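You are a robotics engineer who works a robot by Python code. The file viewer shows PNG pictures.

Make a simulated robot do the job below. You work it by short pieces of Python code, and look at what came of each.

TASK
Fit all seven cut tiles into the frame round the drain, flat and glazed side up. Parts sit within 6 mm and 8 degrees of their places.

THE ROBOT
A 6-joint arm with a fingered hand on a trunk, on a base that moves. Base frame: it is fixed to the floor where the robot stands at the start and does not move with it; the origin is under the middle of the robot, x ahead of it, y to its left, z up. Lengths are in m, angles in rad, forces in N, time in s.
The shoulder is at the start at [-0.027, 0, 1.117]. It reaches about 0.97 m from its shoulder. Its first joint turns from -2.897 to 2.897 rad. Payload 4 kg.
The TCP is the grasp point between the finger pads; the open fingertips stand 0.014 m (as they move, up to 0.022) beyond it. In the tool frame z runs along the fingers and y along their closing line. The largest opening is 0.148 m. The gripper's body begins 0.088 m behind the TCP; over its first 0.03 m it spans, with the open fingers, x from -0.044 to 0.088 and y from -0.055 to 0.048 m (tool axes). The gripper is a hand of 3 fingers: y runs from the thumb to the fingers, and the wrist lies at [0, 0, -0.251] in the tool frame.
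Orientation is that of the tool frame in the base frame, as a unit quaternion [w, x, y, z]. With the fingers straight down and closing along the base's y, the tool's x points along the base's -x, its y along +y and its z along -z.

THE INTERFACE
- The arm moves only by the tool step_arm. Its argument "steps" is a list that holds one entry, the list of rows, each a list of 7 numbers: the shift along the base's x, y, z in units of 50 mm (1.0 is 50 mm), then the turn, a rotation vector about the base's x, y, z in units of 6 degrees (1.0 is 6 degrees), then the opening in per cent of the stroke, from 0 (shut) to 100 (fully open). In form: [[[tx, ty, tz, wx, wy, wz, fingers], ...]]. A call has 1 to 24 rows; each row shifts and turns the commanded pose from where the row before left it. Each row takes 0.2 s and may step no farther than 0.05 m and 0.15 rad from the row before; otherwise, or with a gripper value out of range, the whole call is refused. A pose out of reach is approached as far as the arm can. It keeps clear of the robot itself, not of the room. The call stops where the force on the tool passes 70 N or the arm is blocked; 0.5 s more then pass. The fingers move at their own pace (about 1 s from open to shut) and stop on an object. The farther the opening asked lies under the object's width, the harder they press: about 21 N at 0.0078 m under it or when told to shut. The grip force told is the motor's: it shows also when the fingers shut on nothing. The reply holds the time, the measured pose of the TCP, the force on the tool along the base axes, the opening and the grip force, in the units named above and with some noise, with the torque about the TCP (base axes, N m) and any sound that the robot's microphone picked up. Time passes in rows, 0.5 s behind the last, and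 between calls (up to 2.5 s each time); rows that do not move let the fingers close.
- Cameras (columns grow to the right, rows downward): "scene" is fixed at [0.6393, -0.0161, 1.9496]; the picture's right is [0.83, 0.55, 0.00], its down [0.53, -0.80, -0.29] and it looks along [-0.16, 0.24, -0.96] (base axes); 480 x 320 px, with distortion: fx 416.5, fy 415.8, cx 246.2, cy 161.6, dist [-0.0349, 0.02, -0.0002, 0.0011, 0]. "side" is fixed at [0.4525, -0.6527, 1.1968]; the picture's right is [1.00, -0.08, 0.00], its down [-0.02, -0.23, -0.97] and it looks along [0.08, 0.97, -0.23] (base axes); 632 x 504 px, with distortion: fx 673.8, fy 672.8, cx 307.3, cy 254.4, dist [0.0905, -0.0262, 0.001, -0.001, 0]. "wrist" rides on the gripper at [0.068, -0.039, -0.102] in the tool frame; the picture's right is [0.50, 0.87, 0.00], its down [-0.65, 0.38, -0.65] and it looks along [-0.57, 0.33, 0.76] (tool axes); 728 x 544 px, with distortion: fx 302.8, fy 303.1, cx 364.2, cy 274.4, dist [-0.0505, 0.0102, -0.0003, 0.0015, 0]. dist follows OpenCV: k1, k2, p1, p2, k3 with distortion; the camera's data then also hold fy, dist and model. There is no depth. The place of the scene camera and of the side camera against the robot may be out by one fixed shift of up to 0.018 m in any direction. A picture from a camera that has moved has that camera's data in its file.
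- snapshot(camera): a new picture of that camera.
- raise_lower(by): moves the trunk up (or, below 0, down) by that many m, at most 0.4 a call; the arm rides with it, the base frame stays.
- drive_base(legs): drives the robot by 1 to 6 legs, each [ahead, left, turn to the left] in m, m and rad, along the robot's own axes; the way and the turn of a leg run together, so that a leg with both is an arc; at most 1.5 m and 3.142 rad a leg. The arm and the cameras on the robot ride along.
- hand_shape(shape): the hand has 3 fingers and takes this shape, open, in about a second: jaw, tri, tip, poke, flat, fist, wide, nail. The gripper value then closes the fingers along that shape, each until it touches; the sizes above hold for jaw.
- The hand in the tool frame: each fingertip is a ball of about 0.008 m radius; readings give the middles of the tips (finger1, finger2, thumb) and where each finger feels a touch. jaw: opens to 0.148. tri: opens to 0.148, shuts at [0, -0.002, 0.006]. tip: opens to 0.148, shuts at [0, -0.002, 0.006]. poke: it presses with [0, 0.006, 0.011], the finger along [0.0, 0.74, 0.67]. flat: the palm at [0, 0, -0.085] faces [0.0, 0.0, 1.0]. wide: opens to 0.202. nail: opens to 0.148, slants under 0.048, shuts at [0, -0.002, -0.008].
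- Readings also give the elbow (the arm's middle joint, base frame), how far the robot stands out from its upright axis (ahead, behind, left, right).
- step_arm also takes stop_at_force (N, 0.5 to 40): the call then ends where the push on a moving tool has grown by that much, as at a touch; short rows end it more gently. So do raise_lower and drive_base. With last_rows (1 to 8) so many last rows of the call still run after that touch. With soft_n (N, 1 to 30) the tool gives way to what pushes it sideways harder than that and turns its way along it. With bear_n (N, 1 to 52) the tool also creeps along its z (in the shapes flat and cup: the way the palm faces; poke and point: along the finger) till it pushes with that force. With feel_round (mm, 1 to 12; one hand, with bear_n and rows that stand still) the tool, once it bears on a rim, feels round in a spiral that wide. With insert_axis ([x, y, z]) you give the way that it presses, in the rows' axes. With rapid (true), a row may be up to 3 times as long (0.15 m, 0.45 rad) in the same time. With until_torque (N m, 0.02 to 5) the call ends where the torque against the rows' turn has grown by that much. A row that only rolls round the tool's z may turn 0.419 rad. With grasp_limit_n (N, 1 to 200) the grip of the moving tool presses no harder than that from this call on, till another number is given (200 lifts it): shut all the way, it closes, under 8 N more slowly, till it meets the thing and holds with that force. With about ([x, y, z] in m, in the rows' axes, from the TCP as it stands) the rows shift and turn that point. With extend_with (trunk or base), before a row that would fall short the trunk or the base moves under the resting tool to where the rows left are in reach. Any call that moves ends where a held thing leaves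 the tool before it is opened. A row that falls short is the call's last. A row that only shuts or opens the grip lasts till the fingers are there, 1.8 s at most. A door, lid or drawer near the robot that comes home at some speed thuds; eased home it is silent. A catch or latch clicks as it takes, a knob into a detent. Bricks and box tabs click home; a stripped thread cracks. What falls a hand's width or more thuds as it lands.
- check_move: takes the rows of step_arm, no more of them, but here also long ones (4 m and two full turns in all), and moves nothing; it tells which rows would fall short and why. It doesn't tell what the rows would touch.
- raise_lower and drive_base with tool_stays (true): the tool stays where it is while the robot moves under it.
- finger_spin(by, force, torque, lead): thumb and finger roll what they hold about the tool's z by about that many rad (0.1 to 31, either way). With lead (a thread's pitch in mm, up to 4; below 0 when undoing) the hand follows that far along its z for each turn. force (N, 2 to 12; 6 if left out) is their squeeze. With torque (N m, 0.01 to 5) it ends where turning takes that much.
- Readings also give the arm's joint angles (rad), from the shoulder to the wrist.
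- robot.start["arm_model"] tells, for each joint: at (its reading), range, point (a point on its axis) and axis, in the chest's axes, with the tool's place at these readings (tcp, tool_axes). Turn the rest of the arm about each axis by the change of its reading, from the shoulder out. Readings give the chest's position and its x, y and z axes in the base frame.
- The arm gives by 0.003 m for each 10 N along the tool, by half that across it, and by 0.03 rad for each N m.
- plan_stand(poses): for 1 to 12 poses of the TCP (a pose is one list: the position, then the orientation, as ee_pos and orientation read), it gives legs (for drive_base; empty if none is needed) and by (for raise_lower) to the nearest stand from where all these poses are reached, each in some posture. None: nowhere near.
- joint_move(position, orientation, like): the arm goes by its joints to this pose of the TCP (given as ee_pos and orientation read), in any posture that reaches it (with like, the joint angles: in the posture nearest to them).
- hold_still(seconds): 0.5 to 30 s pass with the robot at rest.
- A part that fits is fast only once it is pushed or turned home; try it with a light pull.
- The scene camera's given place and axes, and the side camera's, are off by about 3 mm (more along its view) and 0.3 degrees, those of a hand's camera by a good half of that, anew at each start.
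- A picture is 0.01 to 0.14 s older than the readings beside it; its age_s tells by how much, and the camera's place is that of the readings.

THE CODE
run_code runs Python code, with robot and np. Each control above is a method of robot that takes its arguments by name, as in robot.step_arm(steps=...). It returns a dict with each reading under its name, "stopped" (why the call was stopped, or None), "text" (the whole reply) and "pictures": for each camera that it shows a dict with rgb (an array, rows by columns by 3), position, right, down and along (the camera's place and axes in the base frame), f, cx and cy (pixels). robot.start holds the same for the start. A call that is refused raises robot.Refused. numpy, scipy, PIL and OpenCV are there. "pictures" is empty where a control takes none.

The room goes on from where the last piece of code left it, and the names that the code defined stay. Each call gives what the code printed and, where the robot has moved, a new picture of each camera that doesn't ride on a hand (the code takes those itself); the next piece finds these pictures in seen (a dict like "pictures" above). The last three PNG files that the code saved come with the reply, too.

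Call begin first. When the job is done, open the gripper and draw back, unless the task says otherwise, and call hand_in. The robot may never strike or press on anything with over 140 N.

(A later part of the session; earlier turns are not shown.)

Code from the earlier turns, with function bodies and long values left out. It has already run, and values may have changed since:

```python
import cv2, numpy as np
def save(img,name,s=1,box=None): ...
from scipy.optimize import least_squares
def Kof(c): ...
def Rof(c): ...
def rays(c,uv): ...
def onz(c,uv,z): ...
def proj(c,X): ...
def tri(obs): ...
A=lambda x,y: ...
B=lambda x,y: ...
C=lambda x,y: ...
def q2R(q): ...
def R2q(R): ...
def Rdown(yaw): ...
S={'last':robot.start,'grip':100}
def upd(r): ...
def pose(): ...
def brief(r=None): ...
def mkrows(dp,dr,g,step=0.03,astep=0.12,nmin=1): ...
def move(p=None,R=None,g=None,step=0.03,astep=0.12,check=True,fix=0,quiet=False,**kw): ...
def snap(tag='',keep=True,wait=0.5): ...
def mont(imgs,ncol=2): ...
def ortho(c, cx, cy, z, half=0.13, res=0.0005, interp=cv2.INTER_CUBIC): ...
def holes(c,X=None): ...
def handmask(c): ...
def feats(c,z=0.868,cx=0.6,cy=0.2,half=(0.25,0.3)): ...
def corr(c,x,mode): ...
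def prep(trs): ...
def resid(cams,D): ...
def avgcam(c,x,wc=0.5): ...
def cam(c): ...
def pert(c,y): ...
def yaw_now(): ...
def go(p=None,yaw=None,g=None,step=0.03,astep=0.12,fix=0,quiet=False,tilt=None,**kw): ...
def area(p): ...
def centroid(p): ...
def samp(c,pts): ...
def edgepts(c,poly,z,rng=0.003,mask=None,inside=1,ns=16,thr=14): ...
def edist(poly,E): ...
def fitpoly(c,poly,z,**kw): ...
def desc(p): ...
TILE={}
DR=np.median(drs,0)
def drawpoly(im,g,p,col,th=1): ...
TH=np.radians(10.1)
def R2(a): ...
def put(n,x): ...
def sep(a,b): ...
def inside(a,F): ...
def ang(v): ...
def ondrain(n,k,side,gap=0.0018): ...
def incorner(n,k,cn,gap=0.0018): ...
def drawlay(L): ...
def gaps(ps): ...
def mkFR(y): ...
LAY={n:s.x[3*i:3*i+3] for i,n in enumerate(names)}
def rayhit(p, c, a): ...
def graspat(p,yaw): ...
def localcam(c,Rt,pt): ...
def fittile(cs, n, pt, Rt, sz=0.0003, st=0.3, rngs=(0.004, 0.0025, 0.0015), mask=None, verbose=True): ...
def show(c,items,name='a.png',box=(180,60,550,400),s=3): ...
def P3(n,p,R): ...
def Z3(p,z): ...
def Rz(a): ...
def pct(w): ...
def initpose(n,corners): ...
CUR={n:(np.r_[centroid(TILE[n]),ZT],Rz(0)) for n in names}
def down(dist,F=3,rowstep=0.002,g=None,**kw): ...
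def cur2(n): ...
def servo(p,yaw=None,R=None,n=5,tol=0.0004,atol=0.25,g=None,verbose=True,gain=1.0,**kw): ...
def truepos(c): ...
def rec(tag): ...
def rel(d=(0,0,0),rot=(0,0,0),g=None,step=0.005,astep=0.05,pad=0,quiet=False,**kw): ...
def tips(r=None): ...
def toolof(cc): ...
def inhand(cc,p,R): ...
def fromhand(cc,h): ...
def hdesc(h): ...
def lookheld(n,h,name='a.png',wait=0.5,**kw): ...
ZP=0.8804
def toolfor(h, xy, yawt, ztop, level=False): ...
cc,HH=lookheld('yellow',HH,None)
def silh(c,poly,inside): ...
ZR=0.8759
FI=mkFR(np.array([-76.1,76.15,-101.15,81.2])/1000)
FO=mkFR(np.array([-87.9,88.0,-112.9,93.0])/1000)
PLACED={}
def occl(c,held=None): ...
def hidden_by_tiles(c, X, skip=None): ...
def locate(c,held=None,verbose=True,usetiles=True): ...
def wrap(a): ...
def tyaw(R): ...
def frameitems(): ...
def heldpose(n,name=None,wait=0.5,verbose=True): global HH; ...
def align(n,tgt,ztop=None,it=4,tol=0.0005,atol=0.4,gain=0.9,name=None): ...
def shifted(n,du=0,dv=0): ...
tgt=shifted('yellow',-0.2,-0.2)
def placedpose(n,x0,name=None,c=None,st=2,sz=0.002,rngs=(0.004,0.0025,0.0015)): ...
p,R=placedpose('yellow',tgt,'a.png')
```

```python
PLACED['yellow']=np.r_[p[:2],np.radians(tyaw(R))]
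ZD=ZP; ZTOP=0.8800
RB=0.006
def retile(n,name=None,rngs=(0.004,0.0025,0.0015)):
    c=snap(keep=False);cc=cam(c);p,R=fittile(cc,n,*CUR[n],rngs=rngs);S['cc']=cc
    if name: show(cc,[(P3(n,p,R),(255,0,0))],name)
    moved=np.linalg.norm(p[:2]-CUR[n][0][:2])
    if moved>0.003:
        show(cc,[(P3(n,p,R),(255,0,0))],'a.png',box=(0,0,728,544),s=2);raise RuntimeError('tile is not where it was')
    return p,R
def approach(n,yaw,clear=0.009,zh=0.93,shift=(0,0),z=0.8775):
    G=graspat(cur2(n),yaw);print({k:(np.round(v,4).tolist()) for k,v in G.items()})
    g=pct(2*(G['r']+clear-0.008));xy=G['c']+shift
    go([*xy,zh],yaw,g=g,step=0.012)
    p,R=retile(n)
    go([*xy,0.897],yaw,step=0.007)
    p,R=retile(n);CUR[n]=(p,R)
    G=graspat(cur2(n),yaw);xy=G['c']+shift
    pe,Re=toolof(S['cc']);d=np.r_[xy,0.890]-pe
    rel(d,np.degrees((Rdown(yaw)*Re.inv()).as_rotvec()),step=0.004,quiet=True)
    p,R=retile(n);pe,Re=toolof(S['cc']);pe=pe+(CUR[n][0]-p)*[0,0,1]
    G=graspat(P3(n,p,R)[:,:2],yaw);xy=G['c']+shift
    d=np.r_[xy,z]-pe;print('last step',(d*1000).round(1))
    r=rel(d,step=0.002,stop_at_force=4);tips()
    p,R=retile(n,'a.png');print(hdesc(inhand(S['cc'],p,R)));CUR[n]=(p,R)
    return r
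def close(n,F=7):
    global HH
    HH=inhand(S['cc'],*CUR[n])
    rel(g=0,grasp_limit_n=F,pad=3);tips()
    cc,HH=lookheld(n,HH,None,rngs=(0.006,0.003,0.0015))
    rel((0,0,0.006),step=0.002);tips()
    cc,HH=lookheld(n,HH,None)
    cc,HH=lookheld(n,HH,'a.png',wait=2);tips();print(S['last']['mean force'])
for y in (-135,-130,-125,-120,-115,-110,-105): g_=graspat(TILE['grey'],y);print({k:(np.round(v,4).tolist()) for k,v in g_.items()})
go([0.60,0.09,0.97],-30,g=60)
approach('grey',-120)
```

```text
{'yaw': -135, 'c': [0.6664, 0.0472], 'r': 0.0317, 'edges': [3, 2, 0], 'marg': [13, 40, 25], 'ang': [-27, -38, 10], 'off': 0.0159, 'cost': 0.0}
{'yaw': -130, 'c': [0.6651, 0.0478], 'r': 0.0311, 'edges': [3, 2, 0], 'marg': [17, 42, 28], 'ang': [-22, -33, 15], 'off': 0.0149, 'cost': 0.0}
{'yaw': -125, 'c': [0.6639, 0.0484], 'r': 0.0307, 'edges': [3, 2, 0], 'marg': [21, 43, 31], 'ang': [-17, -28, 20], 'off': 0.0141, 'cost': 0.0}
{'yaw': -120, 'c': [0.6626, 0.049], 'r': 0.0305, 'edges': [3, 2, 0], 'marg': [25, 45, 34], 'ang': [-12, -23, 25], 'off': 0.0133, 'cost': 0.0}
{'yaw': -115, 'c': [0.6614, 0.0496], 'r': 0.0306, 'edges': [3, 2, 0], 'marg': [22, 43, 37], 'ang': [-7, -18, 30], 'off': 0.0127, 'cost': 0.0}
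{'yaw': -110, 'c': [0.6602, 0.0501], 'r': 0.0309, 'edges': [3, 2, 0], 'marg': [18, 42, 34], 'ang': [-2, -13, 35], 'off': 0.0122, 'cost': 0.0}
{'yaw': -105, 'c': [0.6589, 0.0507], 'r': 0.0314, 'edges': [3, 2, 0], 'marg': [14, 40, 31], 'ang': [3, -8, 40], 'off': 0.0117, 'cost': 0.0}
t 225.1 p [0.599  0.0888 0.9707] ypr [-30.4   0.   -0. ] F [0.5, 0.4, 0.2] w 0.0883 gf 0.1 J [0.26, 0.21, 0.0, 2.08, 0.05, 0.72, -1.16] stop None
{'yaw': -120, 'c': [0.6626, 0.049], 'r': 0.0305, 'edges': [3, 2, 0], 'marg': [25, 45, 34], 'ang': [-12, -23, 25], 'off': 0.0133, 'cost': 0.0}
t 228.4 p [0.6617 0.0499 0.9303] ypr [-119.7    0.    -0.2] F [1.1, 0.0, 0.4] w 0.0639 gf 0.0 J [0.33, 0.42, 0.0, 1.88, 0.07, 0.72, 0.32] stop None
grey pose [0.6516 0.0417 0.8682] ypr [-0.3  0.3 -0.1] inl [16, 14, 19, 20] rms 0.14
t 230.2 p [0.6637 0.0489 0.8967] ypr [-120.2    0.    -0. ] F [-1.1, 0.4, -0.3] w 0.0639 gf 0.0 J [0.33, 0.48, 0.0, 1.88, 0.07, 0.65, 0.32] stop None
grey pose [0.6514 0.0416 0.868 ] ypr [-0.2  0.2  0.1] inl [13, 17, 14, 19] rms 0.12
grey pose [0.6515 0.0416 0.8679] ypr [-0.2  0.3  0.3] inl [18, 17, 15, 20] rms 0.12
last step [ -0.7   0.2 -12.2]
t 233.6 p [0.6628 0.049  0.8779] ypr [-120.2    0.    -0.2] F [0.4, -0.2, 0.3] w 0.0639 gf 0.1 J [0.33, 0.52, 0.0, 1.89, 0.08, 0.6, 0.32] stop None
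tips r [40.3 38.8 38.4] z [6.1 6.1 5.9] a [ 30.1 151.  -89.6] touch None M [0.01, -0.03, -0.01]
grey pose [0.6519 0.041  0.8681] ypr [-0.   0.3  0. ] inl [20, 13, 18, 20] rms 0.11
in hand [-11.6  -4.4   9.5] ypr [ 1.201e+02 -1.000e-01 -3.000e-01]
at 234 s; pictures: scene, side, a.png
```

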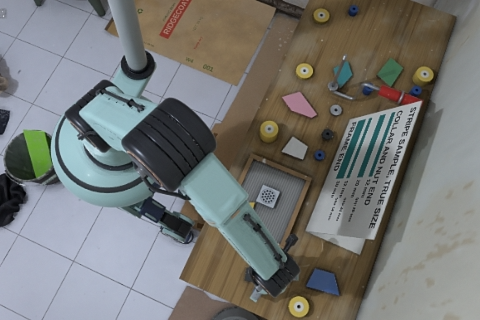

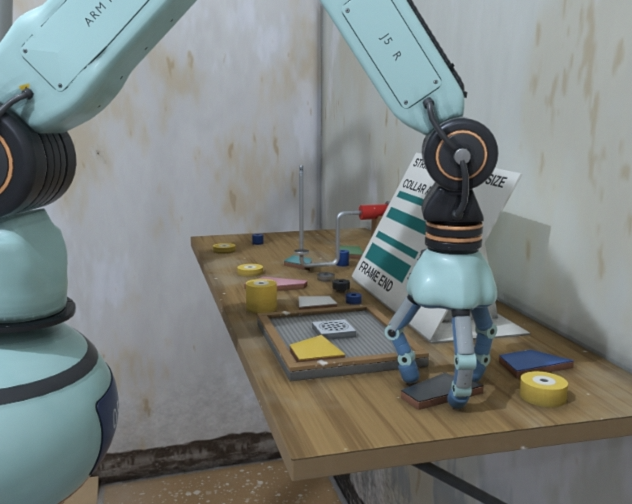

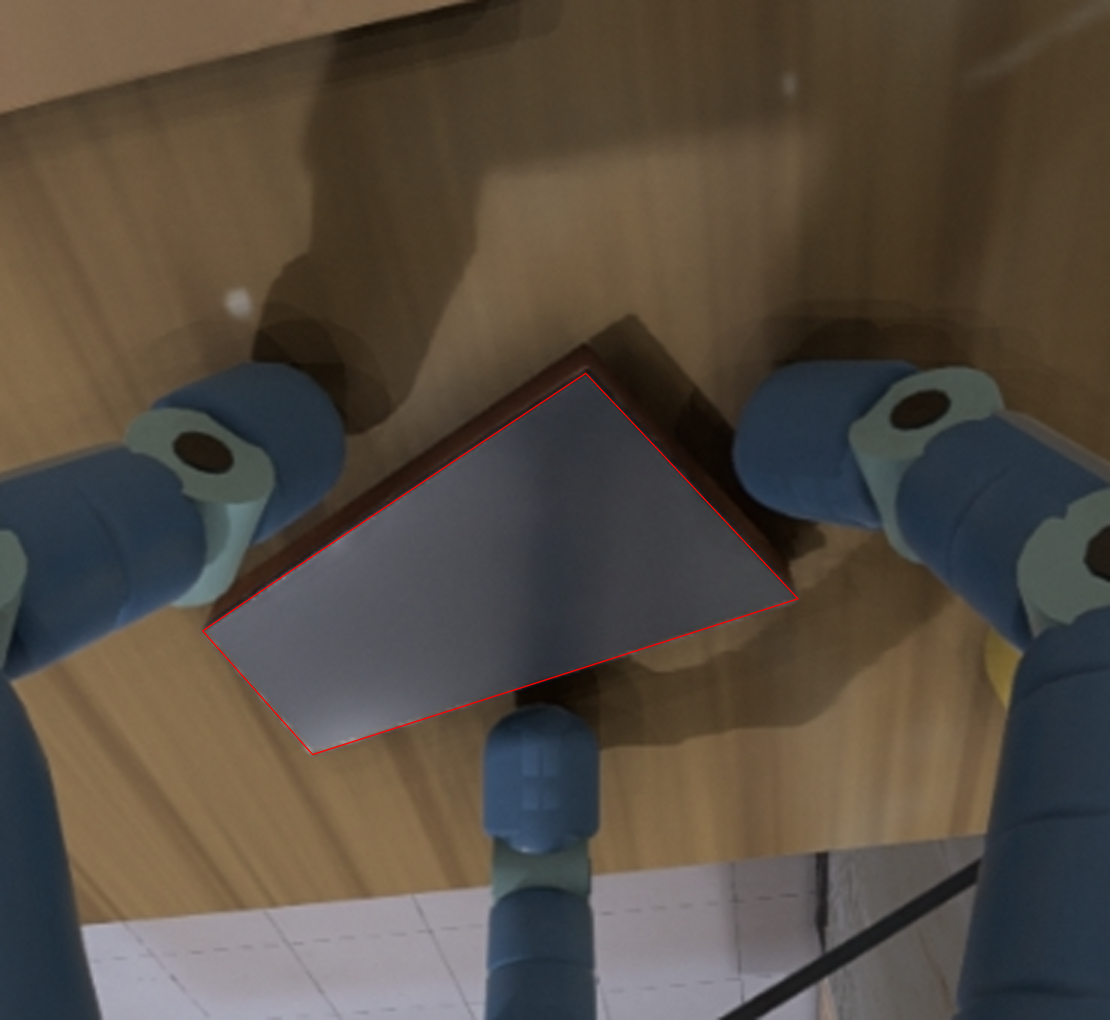

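```python
close('grey')
```

```text
t 236.1 p [0.6628 0.049  0.8782] ypr [-120.2    0.    -0.2] F [0.9, 0.6, 0.7] w 0.0453 gf 7.1 J [0.33, 0.52, 0.0, 1.89, 0.08, 0.6, 0.32] stop None
tips r [30.1 30.1 29.4] z [5.  5.4 6.1] a [ 30.1 151.  -88.2] touch [[0.0207, 0.0127, 0.0079], [-0.0233, 0.0122, 0.0077], [-0.0012, -0.0235, 0.0085]] M [0.04, -0.01, -0.01]
grey pose [0.6515 0.0411 0.8683] ypr [-0.2  0.2 -0.1] inl [8, 15, 15, 14] rms 0.14
in hand [-11.8  -4.9   9.6] ypr [ 1.199e+02 -1.000e-01 -2.000e-01]
t 237.6 p [0.661  0.0494 0.8835] ypr [-120.2    0.    -0.2] F [0.5, 0.1, 0.0] w 0.0413 gf 6.6 J [0.33, 0.51, 0.0, 1.89, 0.08, 0.61, 0.32] stop None
tips r [24.2 26.7 25.4] z [4.8 5.9 5.4] a [ 29.4 150.4 -88.2] touch [[0.0179, 0.0156, 0.0127], [-0.024, 0.0093, 0.0141], [-0.0044, -0.0272, 0.0131]] M [-0.01, 0.02, 0.0]
grey pose [0.6512 0.0367 0.8726] ypr [-4.2 -1.7  1.1] inl [4, 13, 1, 5] rms 0.15
in hand [-15.2  -2.   10. ] ypr [116.   2.   1.]
grey pose [0.6518 0.0342 0.8727] ypr [-0.9 -2.4  1.7] inl [5, 11, 1, 4] rms 0.2
in hand [-16.9  -0.2   9.9] ypr [119.2   2.9   1.3]
tips r [23.7 26.7 25.4] z [4.  5.9 5.4] a [ 29.3 150.4 -88.2] touch [[0.0182, 0.0155, 0.0127], [-0.0242, 0.0091, 0.0147], [-0.0034, -0.0282, 0.0139]] M [0.02, 0.04, 0.02]
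[-0.08, -0.09, -0.36]
at 240 s; pictures: scene, side, a.png
```

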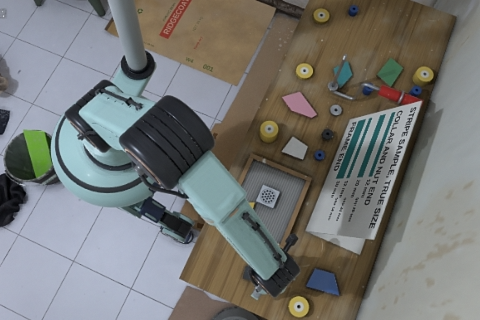

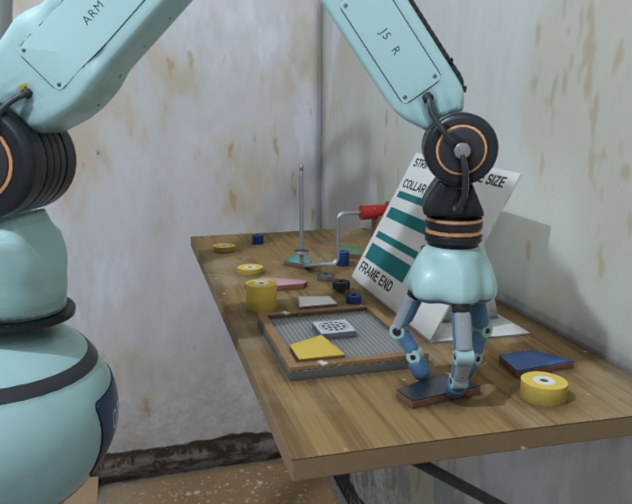

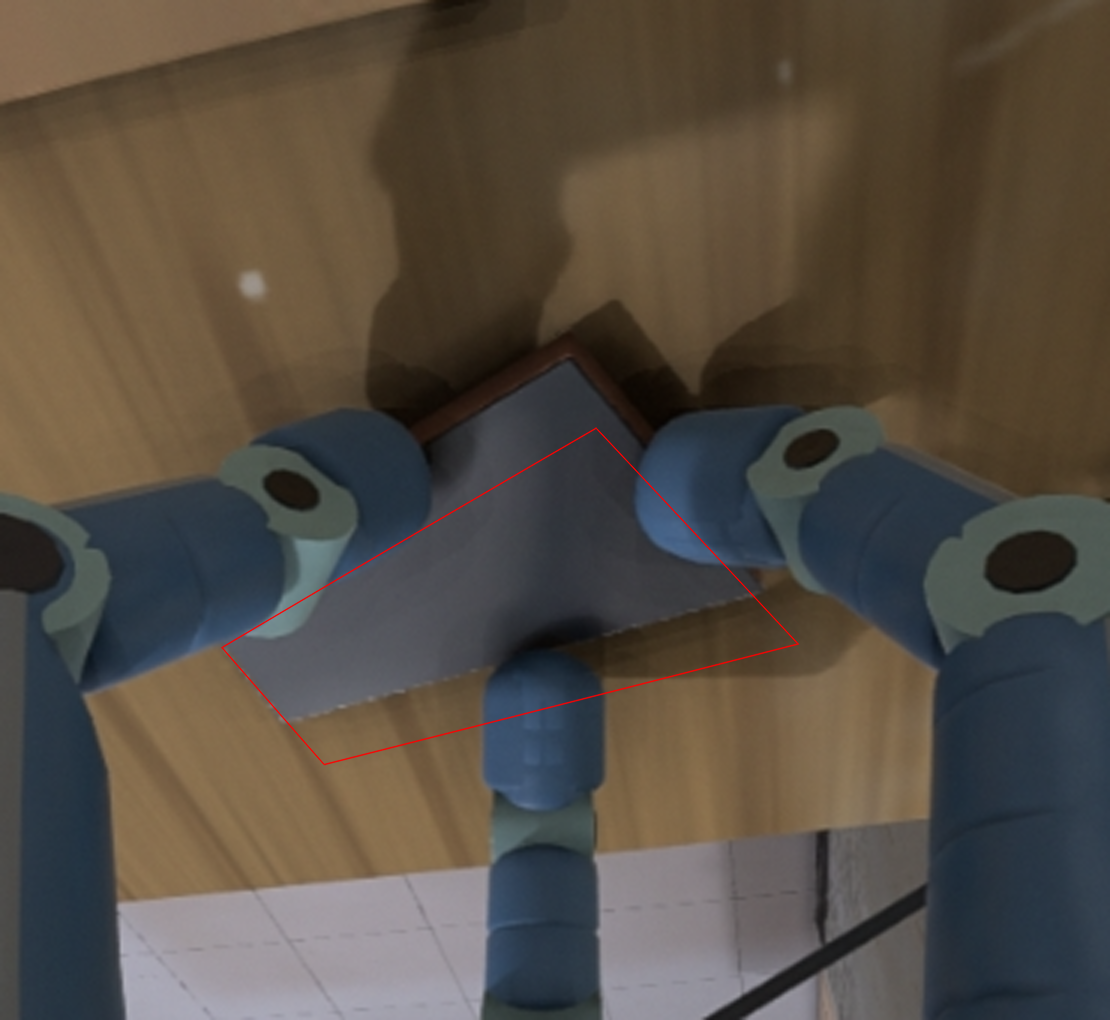

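```python
rel(g=pct(0.068),pad=1)
rel((0,0,0.02),step=0.005)
c=snap(keep=False);cc=cam(c)
p,R=fittile(cc,'grey',*CUR['grey'],rngs=(0.007,0.004,0.002,0.0015));CUR['grey']=(p,R)
show(cc,[(P3('grey',p,R),(255,0,0))])
```

```text
t 241.3 p [0.6612 0.0493 0.8837] ypr [-120.2    0.    -0.2] F [-0.4, 0.4, -0.2] w 0.0678 gf 0.1 J [0.33, 0.51, 0.0, 1.89, 0.08, 0.61, 0.32] stop None
t 242.4 p [0.6616 0.0493 0.9036] ypr [-120.2    0.    -0. ] F [-0.3, 0.7, -0.3] w 0.0678 gf 0.1 J [0.33, 0.47, 0.0, 1.88, 0.07, 0.66, 0.32] stop None
grey pose [0.6462 0.041  0.8684] ypr [-3.1  0.5 -0.1] inl [14, 19, 17, 20] rms 0.13
at 243 s; pictures: scene, side, a.png
```

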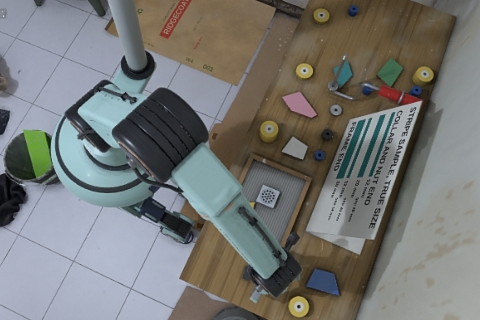

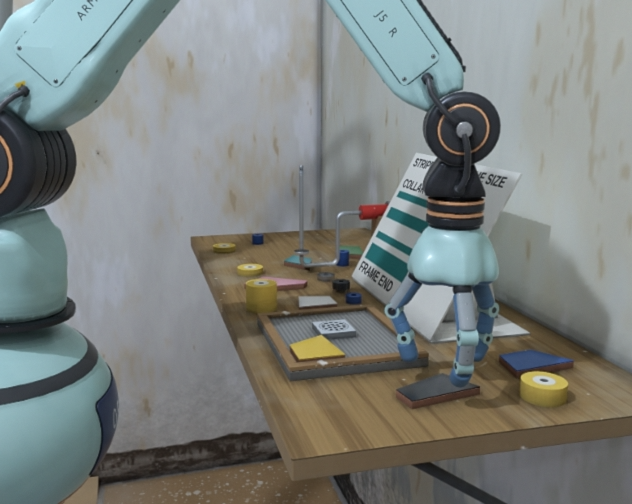

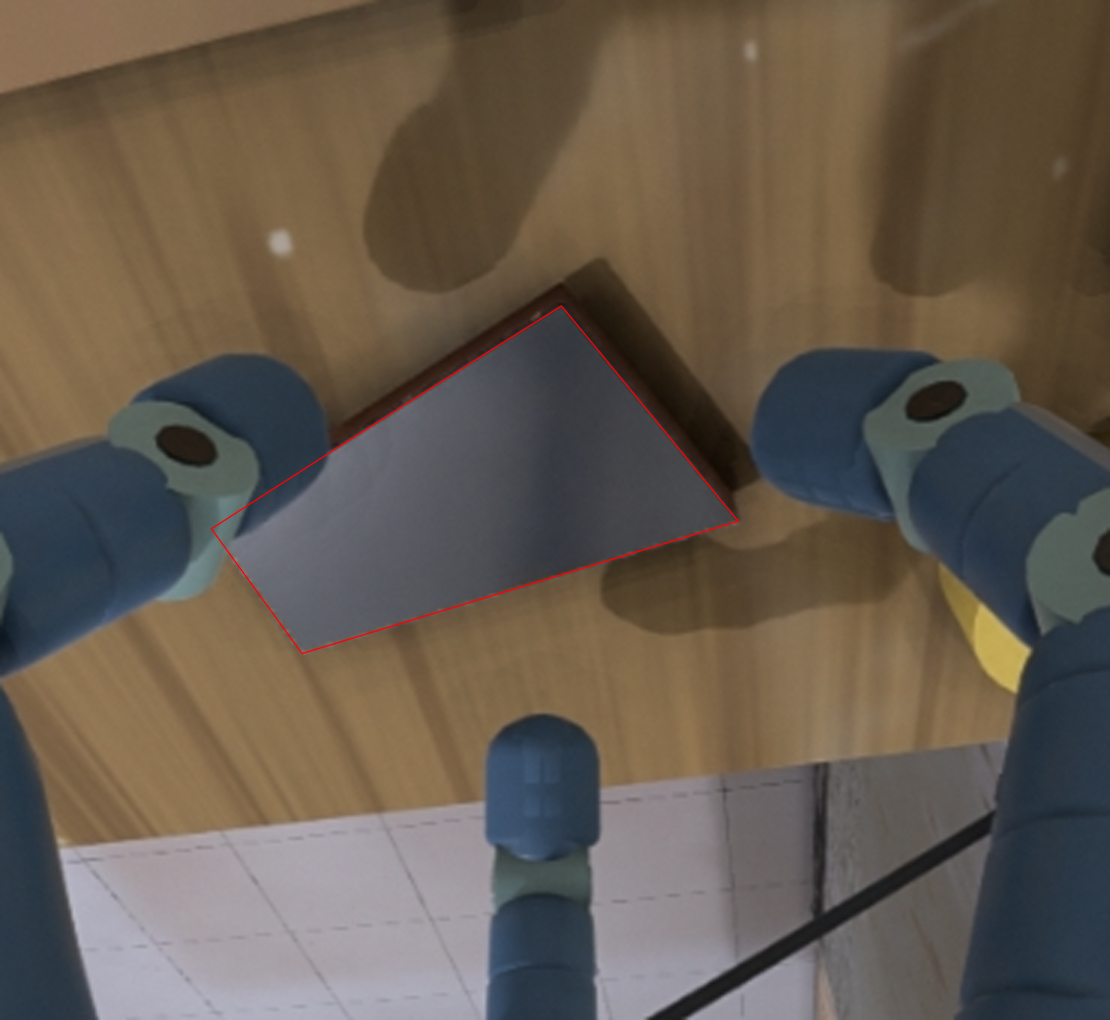

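```python
approach('grey',-121,zh=0.905,z=0.873)
```

```text
{'yaw': -121, 'c': [0.6572, 0.048], 'r': 0.0305, 'edges': [3, 2, 0], 'marg': [24, 44, 35], 'ang': [-10, -21, 27], 'off': 0.0131, 'cost': 0.0}
t 243.6 p [0.6578 0.0504 0.9042] ypr [-120.7   -0.3    0.2] F [-0.1, -0.5, 0.6] w 0.0599 gf 0.0 J [0.34, 0.46, 0.0, 1.91, 0.09, 0.64, 0.31] stop None
grey pose [0.6472 0.0421 0.8683] ypr [-3.3  0.5  0. ] inl [14, 19, 15, 19] rms 0.12
t 244.9 p [0.6583 0.0461 0.8987] ypr [-1.211e+02  1.000e-01 -1.000e-01] F [-0.3, 0.5, -0.3] w 0.062 gf 0.0 J [0.34, 0.47, 0.0, 1.9, 0.08, 0.64, 0.33] stop None
grey pose [0.647  0.0412 0.8683] ypr [-3.1  0.5  0. ] inl [13, 19, 18, 17] rms 0.15
grey pose [0.6461 0.0423 0.8679] ypr [-3.   0.3  0.3] inl [19, 19, 13, 20] rms 0.11
last step [  0.7   1.  -17.1]
t 249.3 p [0.6589 0.0498 0.8752] ypr [-1.211e+02  1.000e-01 -1.000e-01] F [1.0, -0.5, 0.7] w 0.0628 gf 0.0 J [0.33, 0.52, 0.0, 1.9, 0.08, 0.59, 0.34] stop stopped in row 9: the force on the tool changed by as much as was asked; the commanded pose now lies on the row's line, as far along as the tool got
tips r [40.  39.4 39.6] z [6.3 5.6 5.8] a [ 29.8 151.5 -90.1] touch [None, [-0.0325, 0.0208, 0.0148], None] M [0.0, -0.03, 0.01]
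grey pose [0.6468 0.0415 0.868 ] ypr [-2.8  0.2  0.1] inl [20, 14, 18, 20] rms 0.12
in hand [-12.4  -5.7   7.2] ypr [ 1.183e+02  1.000e-01 -2.000e-01]
at 250 s; pictures: scene, side, a.png
```

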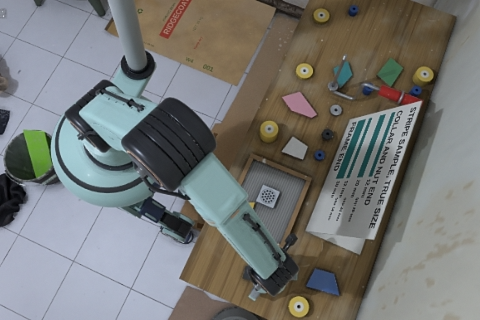

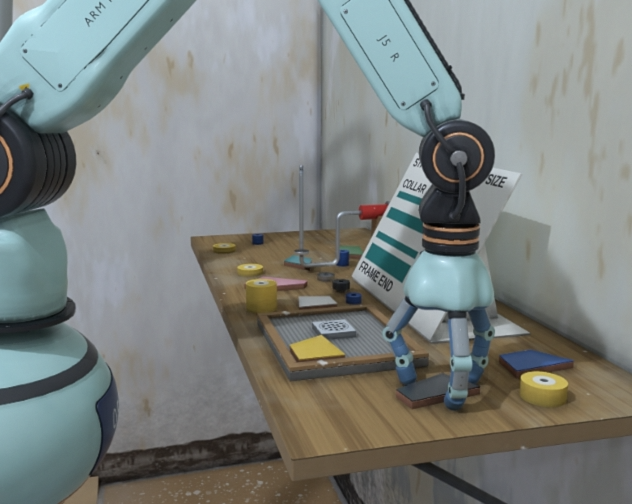

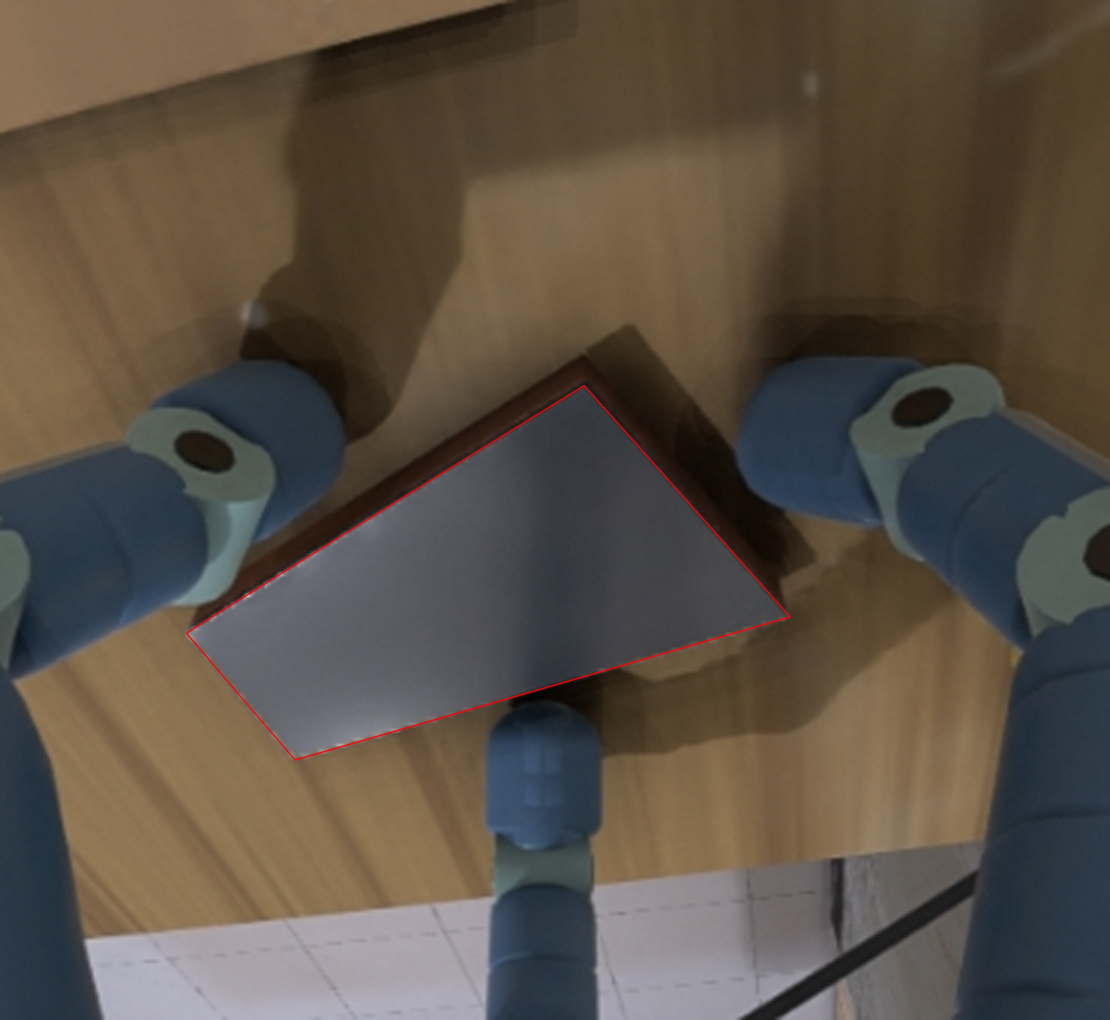

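```python
h=inhand(S['cc'],*CUR['grey'])
if h[0][2]<0.0075: close('grey')
else: print('too high',h[0])
```

```text
t 251.6 p [0.6589 0.0498 0.8749] ypr [-1.211e+02  1.000e-01 -1.000e-01] F [-0.3, -0.8, 0.8] w 0.045 gf 7.0 J [0.33, 0.52, 0.0, 1.9, 0.08, 0.59, 0.34] stop None
tips r [30.1 31.1 29.2] z [5.6 5.4 5.7] a [ 32.4 150.6 -88. ] touch [[0.0204, 0.0128, 0.004], [-0.0231, 0.012, 0.0056], [-0.0018, -0.0239, 0.0065]] M [0.0, 0.0, -0.02]
grey pose [0.6468 0.0408 0.8682] ypr [-2.7 -0.2  0.1] inl [9, 16, 18, 14] rms 0.12
in hand [-13.1  -5.3   6.9] ypr [1.184e+02 3.000e-01 1.000e-01]
t 253.1 p [0.657  0.0497 0.8818] ypr [-1.212e+02  1.000e-01 -1.000e-01] F [0.2, 0.3, -0.6] w 0.045 gf 7.1 J [0.33, 0.5, 0.0, 1.9, 0.08, 0.6, 0.34] stop None
tips r [30.1 31.1 29.2] z [5.6 5.4 5.7] a [ 32.4 150.6 -88. ] touch [[0.0198, 0.0132, 0.0059], [-0.0238, 0.0108, 0.0057], [-0.0033, -0.0237, 0.0062]] M [-0.02, -0.01, -0.01]
grey pose [0.6453 0.0409 0.8745] ypr [-3.  -1.   0.5] inl [8, 20, 17, 15] rms 0.1
in hand [-13.1  -5.7   6.9] ypr [118.1   1.    0.6]
grey pose [0.6451 0.0408 0.8745] ypr [-3.6 -0.6  0. ] inl [7, 20, 18, 13] rms 0.09
in hand [-13.3  -5.9   6.9] ypr [117.5   0.4   0.5]
tips r [30.1 32.  29.2] z [5.6 5.9 5.7] a [ 32.4 151.4 -88. ] touch [[0.0193, 0.0136, 0.0056], [-0.0241, 0.0108, 0.0061], [-0.0037, -0.0244, 0.0061]] M [0.0, -0.02, 0.0]
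[-0.08, 0.02, -0.74]
at 256 s; pictures: scene, side, a.png
```

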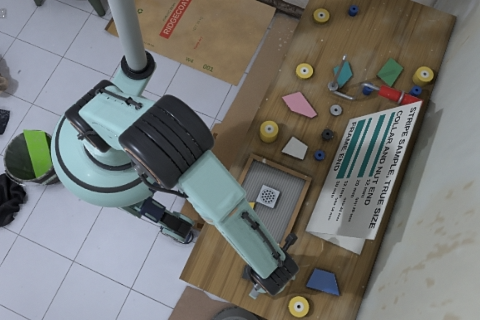

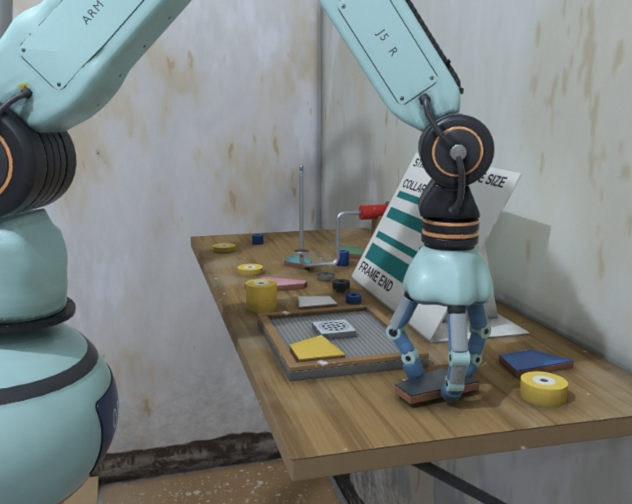

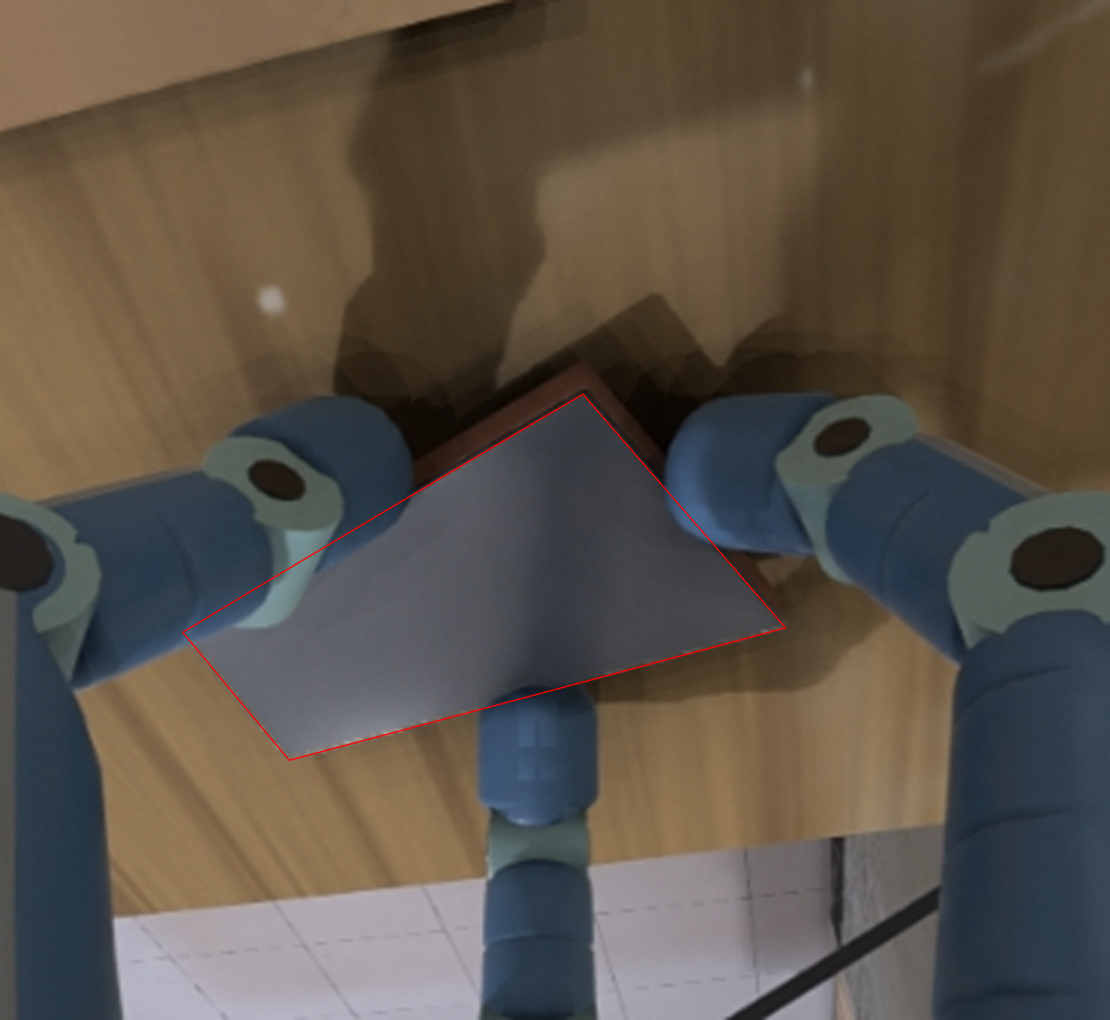

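```python
def carry(n,tgt,turn,via=(),z=0.915,ztop=0.902):
    global HH
    p0,_=pose();y0=yaw_now()
    go([p0[0],p0[1],z],step=0.006,quiet=True)
    pt,y,_=toolfor(HH,tgt[:2],np.degrees(tgt[2]),ztop)
    y=y+360*np.round((y0+turn-y)/360);print('place at',pt.round(4),round(y,1))
    for v in via: go(v[:3],v[3],step=0.012,astep=0.08);tips()
    go([pt[0],pt[1],z],y,step=0.010,astep=0.08);tips()
    return heldpose(n,'a.png')
tgt=shifted('grey',0.2,-0.2)
carry('grey',tgt,80)
```

```text
place at [0.6107 0.1842 0.9089] -40.7
t 261.2 p [0.6102 0.1862 0.9168] ypr [-40.6   0.4  -0.1] F [0.7, 0.9, -0.5] w 0.0437 gf 7.5 J [0.03, 0.35, 0.0, 2.05, 0.01, 0.61, -0.71] stop None
tips r [28.7 31.6 29.2] z [5.4 6.  5.7] a [ 30.3 150.2 -88. ] touch [[0.0204, 0.0143, 0.0057], [-0.0233, 0.0111, 0.0059], [-0.0024, -0.0245, 0.0061]] M [-0.03, 0.04, 0.02]
locate [ 0.8 -0.5 -0.7 -0.1 -0.9  0. ] n 147 inl 147 rms 0.1
in hand [-13.2  -5.7   7.4] ypr [117.4   1.5  -0.3] | tile [0.6178 0.1718 0.9087] yaw 76.6 tilt [ 1.7 -0.8]
at 262 s; pictures: scene, side, a.png
```

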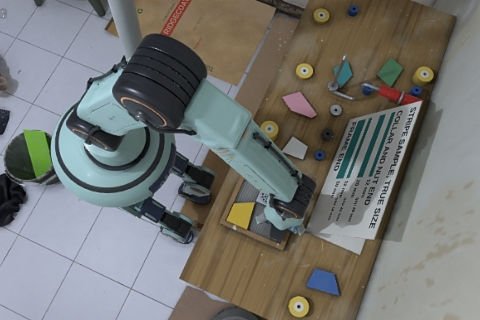

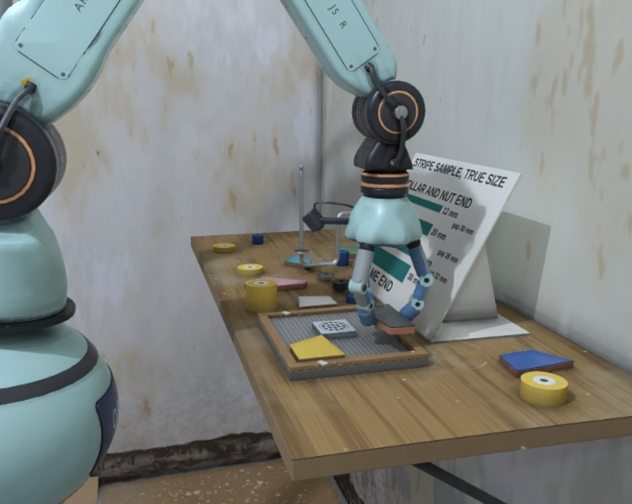

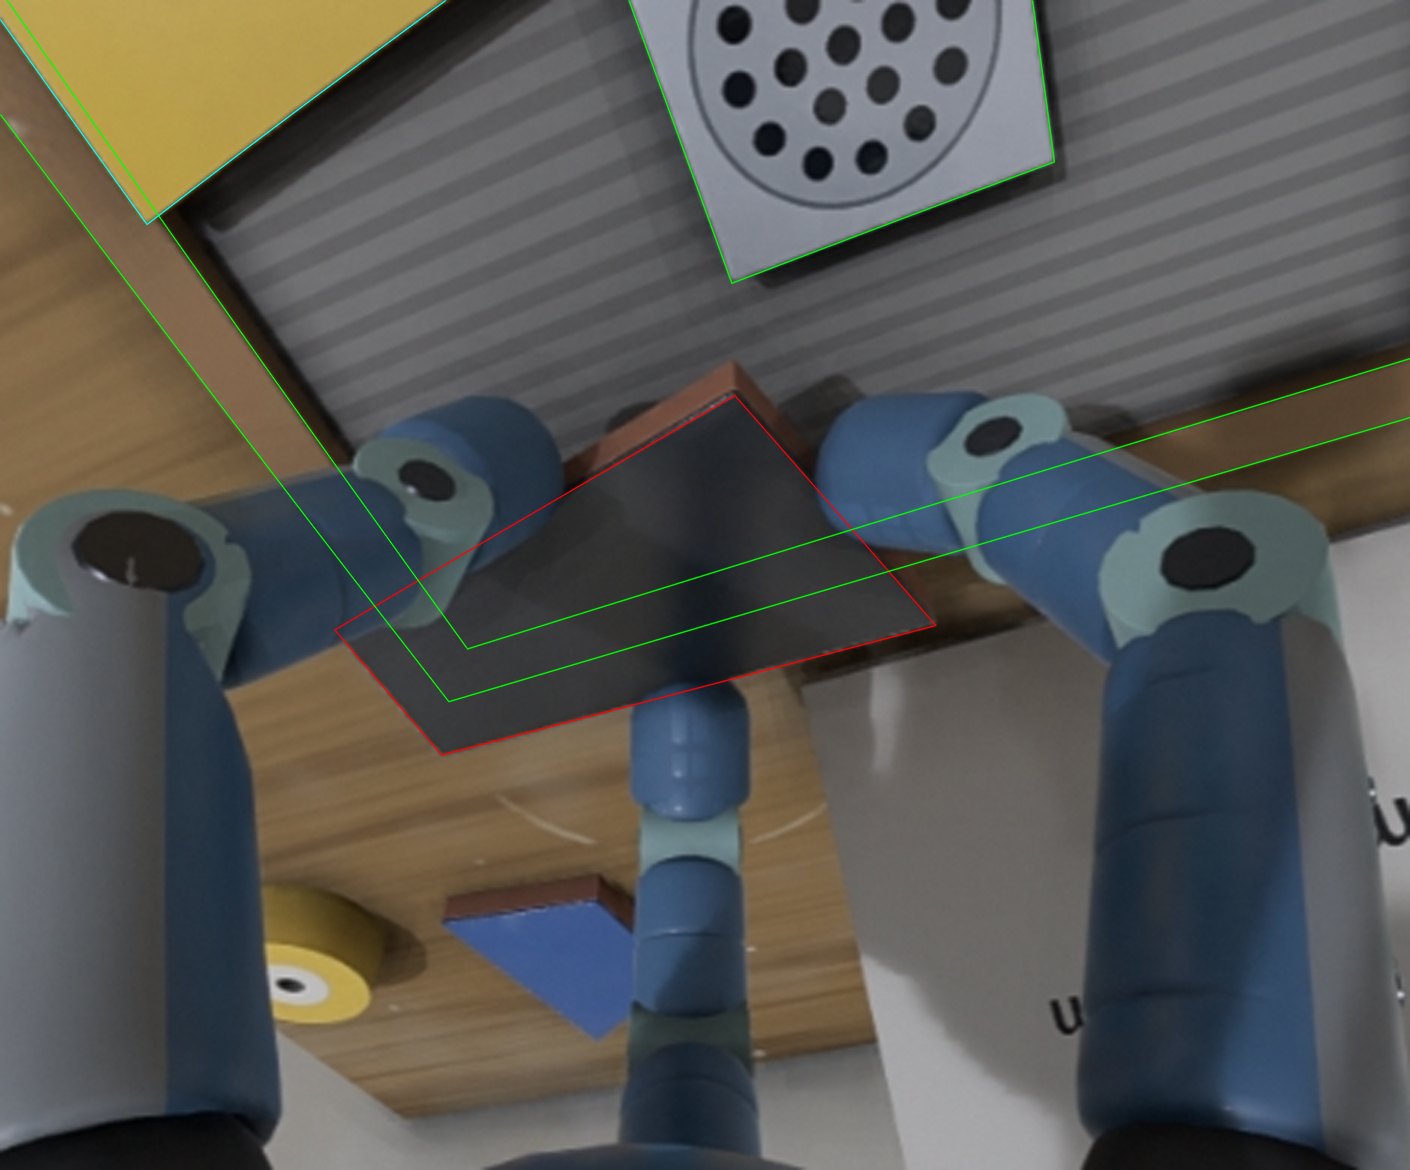

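```python
def locate(c,held=None,verbose=True,usetiles=True):
    cc=c;mask=occl(c,held);y=np.zeros(6)
    for rng in(0.0025,0.0015):
        cc=pert(c,y);obs=[]
        mods=[(FI,ZR,-1,None,40),(FO,ZR,1,None,40),(DR,ZD,1,'DR',14)]+([(put(n,x),ZTOP,1,n,10) for n,x in PLACED.items() if held is None or n!=held[0]] if usetiles else [])
        for poly,z,ins,nm,ns in mods:
            E=edgepts(cc,poly,z,rng,mask=mask,inside=ins,thr=5,ns=ns)
            if not len(E): continue
            X=Z3(E[:,1:],z);ok=~hidden_by_tiles(cc,X,nm) if nm is None else np.ones(len(X),bool)
            if ok.sum(): obs.append((poly,z,E[ok,0],(X[ok]-cc['position'])@Rof(cc).T))
        def rs(y):
            c2=pert(c,y);out=[]
            for poly,z,k,d in obs:
                dd=d@Rof(c2);X=c2['position']+dd*((z-c2['position'][2])/dd[:,2])[:,None]
                out.append(edist(poly,np.c_[k,X[:,:2]])*1000*np.minimum(1,(0.16/np.linalg.norm(d,axis=1))**1.5))
            return np.concatenate(out)
        def f(y):
            e=rs(y);sc_=0.2 if rng<0.002 else 0.5
            return np.r_[np.sign(e)*np.sqrt(np.log1p((e/sc_)**2))*0.6,y[:3]/0.0006,y[3:]/0.0013]
        y=least_squares(f,y,x_scale=[.001]*3+[.003]*3).x
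    e=rs(y)
    if verbose: print('locate',(y*1000).round(1),'n',len(e),'inl',int((np.abs(e)<0.3).sum()),'rms',np.sqrt(np.mean(e[np.abs(e)<0.3]**2)).round(2))
    out=pert(c,y);out['mask']=mask;return out
align('grey',tgt,0.893,it=2)
print('lower')
p,R=align('grey',tgt,0.8865,it=4);tips();print(S['last']['mean force'])
p,R=heldpose('grey','a.png')
```

```text
err mm [ -0.9  -0.8 -15.5] deg 0.2 ztop 0.9085 tilt [ 1.8 -0.7] in hand [-13.3  -5.6   7.5] ypr [117.4   1.5  -0.3]
 err mm [ 0.2  0.7 -0.9] deg -0.2 ztop 0.8939 tilt [ 1.9 -0.6] in hand [-13.3  -5.6   7.6] ypr [117.4   1.5  -0.5]
 err mm [-0.1  0.7 -0.3] deg -0.5 ztop 0.8933 tilt [1.  0.2] in hand [-13.5  -5.4   7.9] ypr [117.7   0.3  -0.6]
lower
 err mm [-0.1  0.7 -6.7] deg -0.5 ztop 0.8932 tilt [0.9 0.2] in hand [-13.5  -5.4   8. ] ypr [117.7   0.2  -0.5]
 err mm [ 0.4 -0.1 -0.1] deg 0.2 ztop 0.8866 tilt [0.9 0.1] in hand [-13.5  -5.5   8.1] ypr [117.5   0.2  -0.5]
tips r [28.1 31.6 29.2] z [5.8 6.  5.7] a [ 30.6 150.2 -88. ] touch [[0.0204, 0.0123, 0.005], [-0.024, 0.0112, 0.0063], [-0.0025, -0.0242, 0.0058]] M [0.01, 0.0, 0.02]
[-0.12, 0.28, -0.37]
locate [-0.5 -0.4 -0.2 -0.6 -0.3  1.2] n 148 inl 139 rms 0.11
in hand [-13.6  -5.5   8.1] ypr [117.5   0.2  -0.5] | tile [0.6165 0.1711 0.8866] yaw 76.6 tilt [0.9 0.2]
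at 267 s; pictures: scene, side, a.png
```

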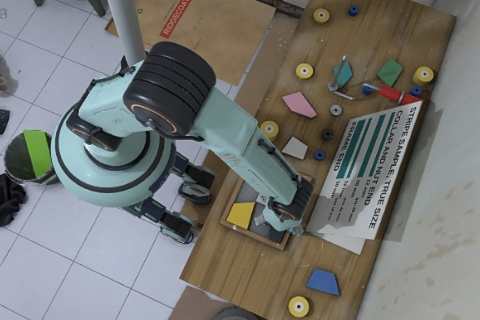

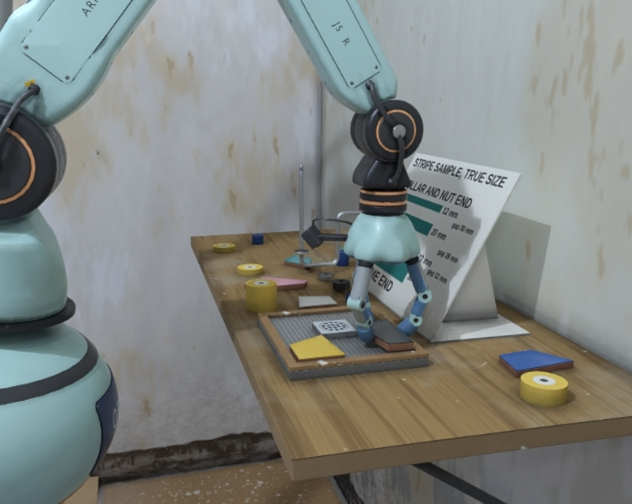

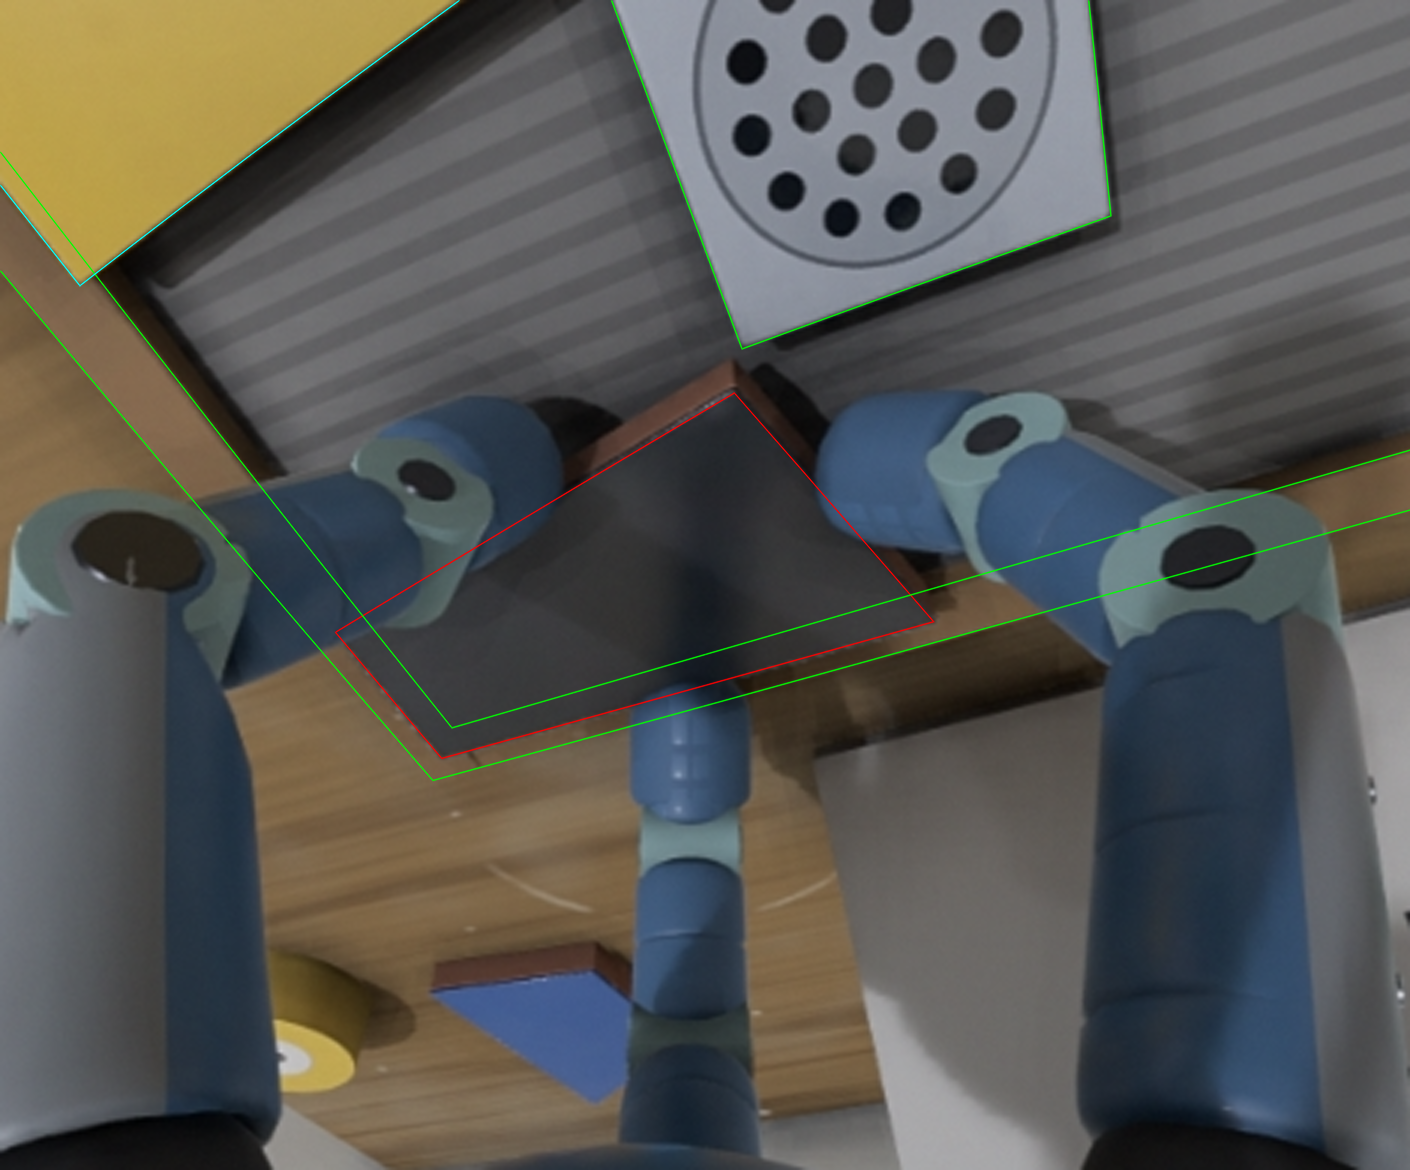

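```python
def release(n,tgt,extra=0.012,look=(0,0,0.05)):
    w=S['last']['gripper_width']
    rel(g=pct(w+extra),pad=1);tips()
    p,R=placedpose(n,tgt)
    rel((0,0,0.02),step=0.005,quiet=True)
    rel(look,g=70,step=0.015,quiet=True)
    p,R=placedpose(n,np.r_[p[:2],np.radians(tyaw(R))],'a.png')
    PLACED[n]=np.r_[p[:2],np.radians(tyaw(R))]
    return p,R
r=down(0.0025,3.0,rowstep=0.0008);tips()
p,R=heldpose('grey',wait=0);print('err',((tgt[:2]-p[:2])*1000).round(1))
release('grey',tgt,look=(-0.02,0,0.05))
```

```text
t 268.7 p [0.6108 0.1848 0.8943] ypr [-41.    0.3   0.1] F [-0.1, 0.2, 1.0] w 0.0444 gf 6.7 J [0.03, 0.4, 0.0, 2.06, 0.01, 0.55, -0.72] stop stopped in row 4: the force on the tool changed by as much as was asked; the commanded pose now lies on the row's line, as far along as the tool got
tips r [28.1 31.6 30. ] z [5.8 6.  6. ] a [ 30.6 150.2 -91. ] touch [[0.0197, 0.0122, 0.0045], [-0.0242, 0.0111, 0.007], [-0.0014, -0.0252, 0.0057]] M [0.01, -0.04, -0.04]
locate [-0.1  0.1 -0.5 -0.5 -0.2  1. ] n 154 inl 140 rms 0.11
in hand [-13.4  -5.7   7.9] ypr [ 1.174e+02  1.000e-01 -2.000e-01] | tile [0.617  0.1707 0.885 ] yaw 76.5 tilt [ 0.6 -0. ]
err [-0.1  0.4]
t 269.8 p [0.6107 0.1848 0.8944] ypr [-41.    0.3   0.1] F [0.7, -0.2, 0.5] w 0.0573 gf 0.0 J [0.03, 0.4, 0.0, 2.06, 0.01, 0.55, -0.72] stop None
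tips r [36.2 38.7 37.3] z [6.1 6.1 6.3] a [ 29.6 151.6 -90.2] touch [None, [-0.0331, 0.02, 0.0149], None] M [0.0, -0.02, 0.0]
locate [-0.5  0.1  0.5 -0.9 -0.9  1.1] n 156 inl 151 rms 0.1
grey pose [0.6158 0.1703 0.88  ] ypr [78.2  0.5  0. ] inl [12, 20, 17, 20] rms 0.12
  off u,v [-1.1 -0.7] deg 1.3 corner z [-0.1 -0.4 -0.7 -0.5]
locate [-0.4  0.  -0.2  0.1 -1.1  0.2] n 215 inl 208 rms 0.08
grey pose [0.6159 0.1704 0.88  ] ypr [78.4 -0.2 -0.5] inl [15, 20, 12, 19] rms 0.14
  off u,v [-0.9 -0.6] deg 1.6 corner z [-0.7 -0.   0.  -0.8]
at 273 s; pictures: scene, side, a.png
```

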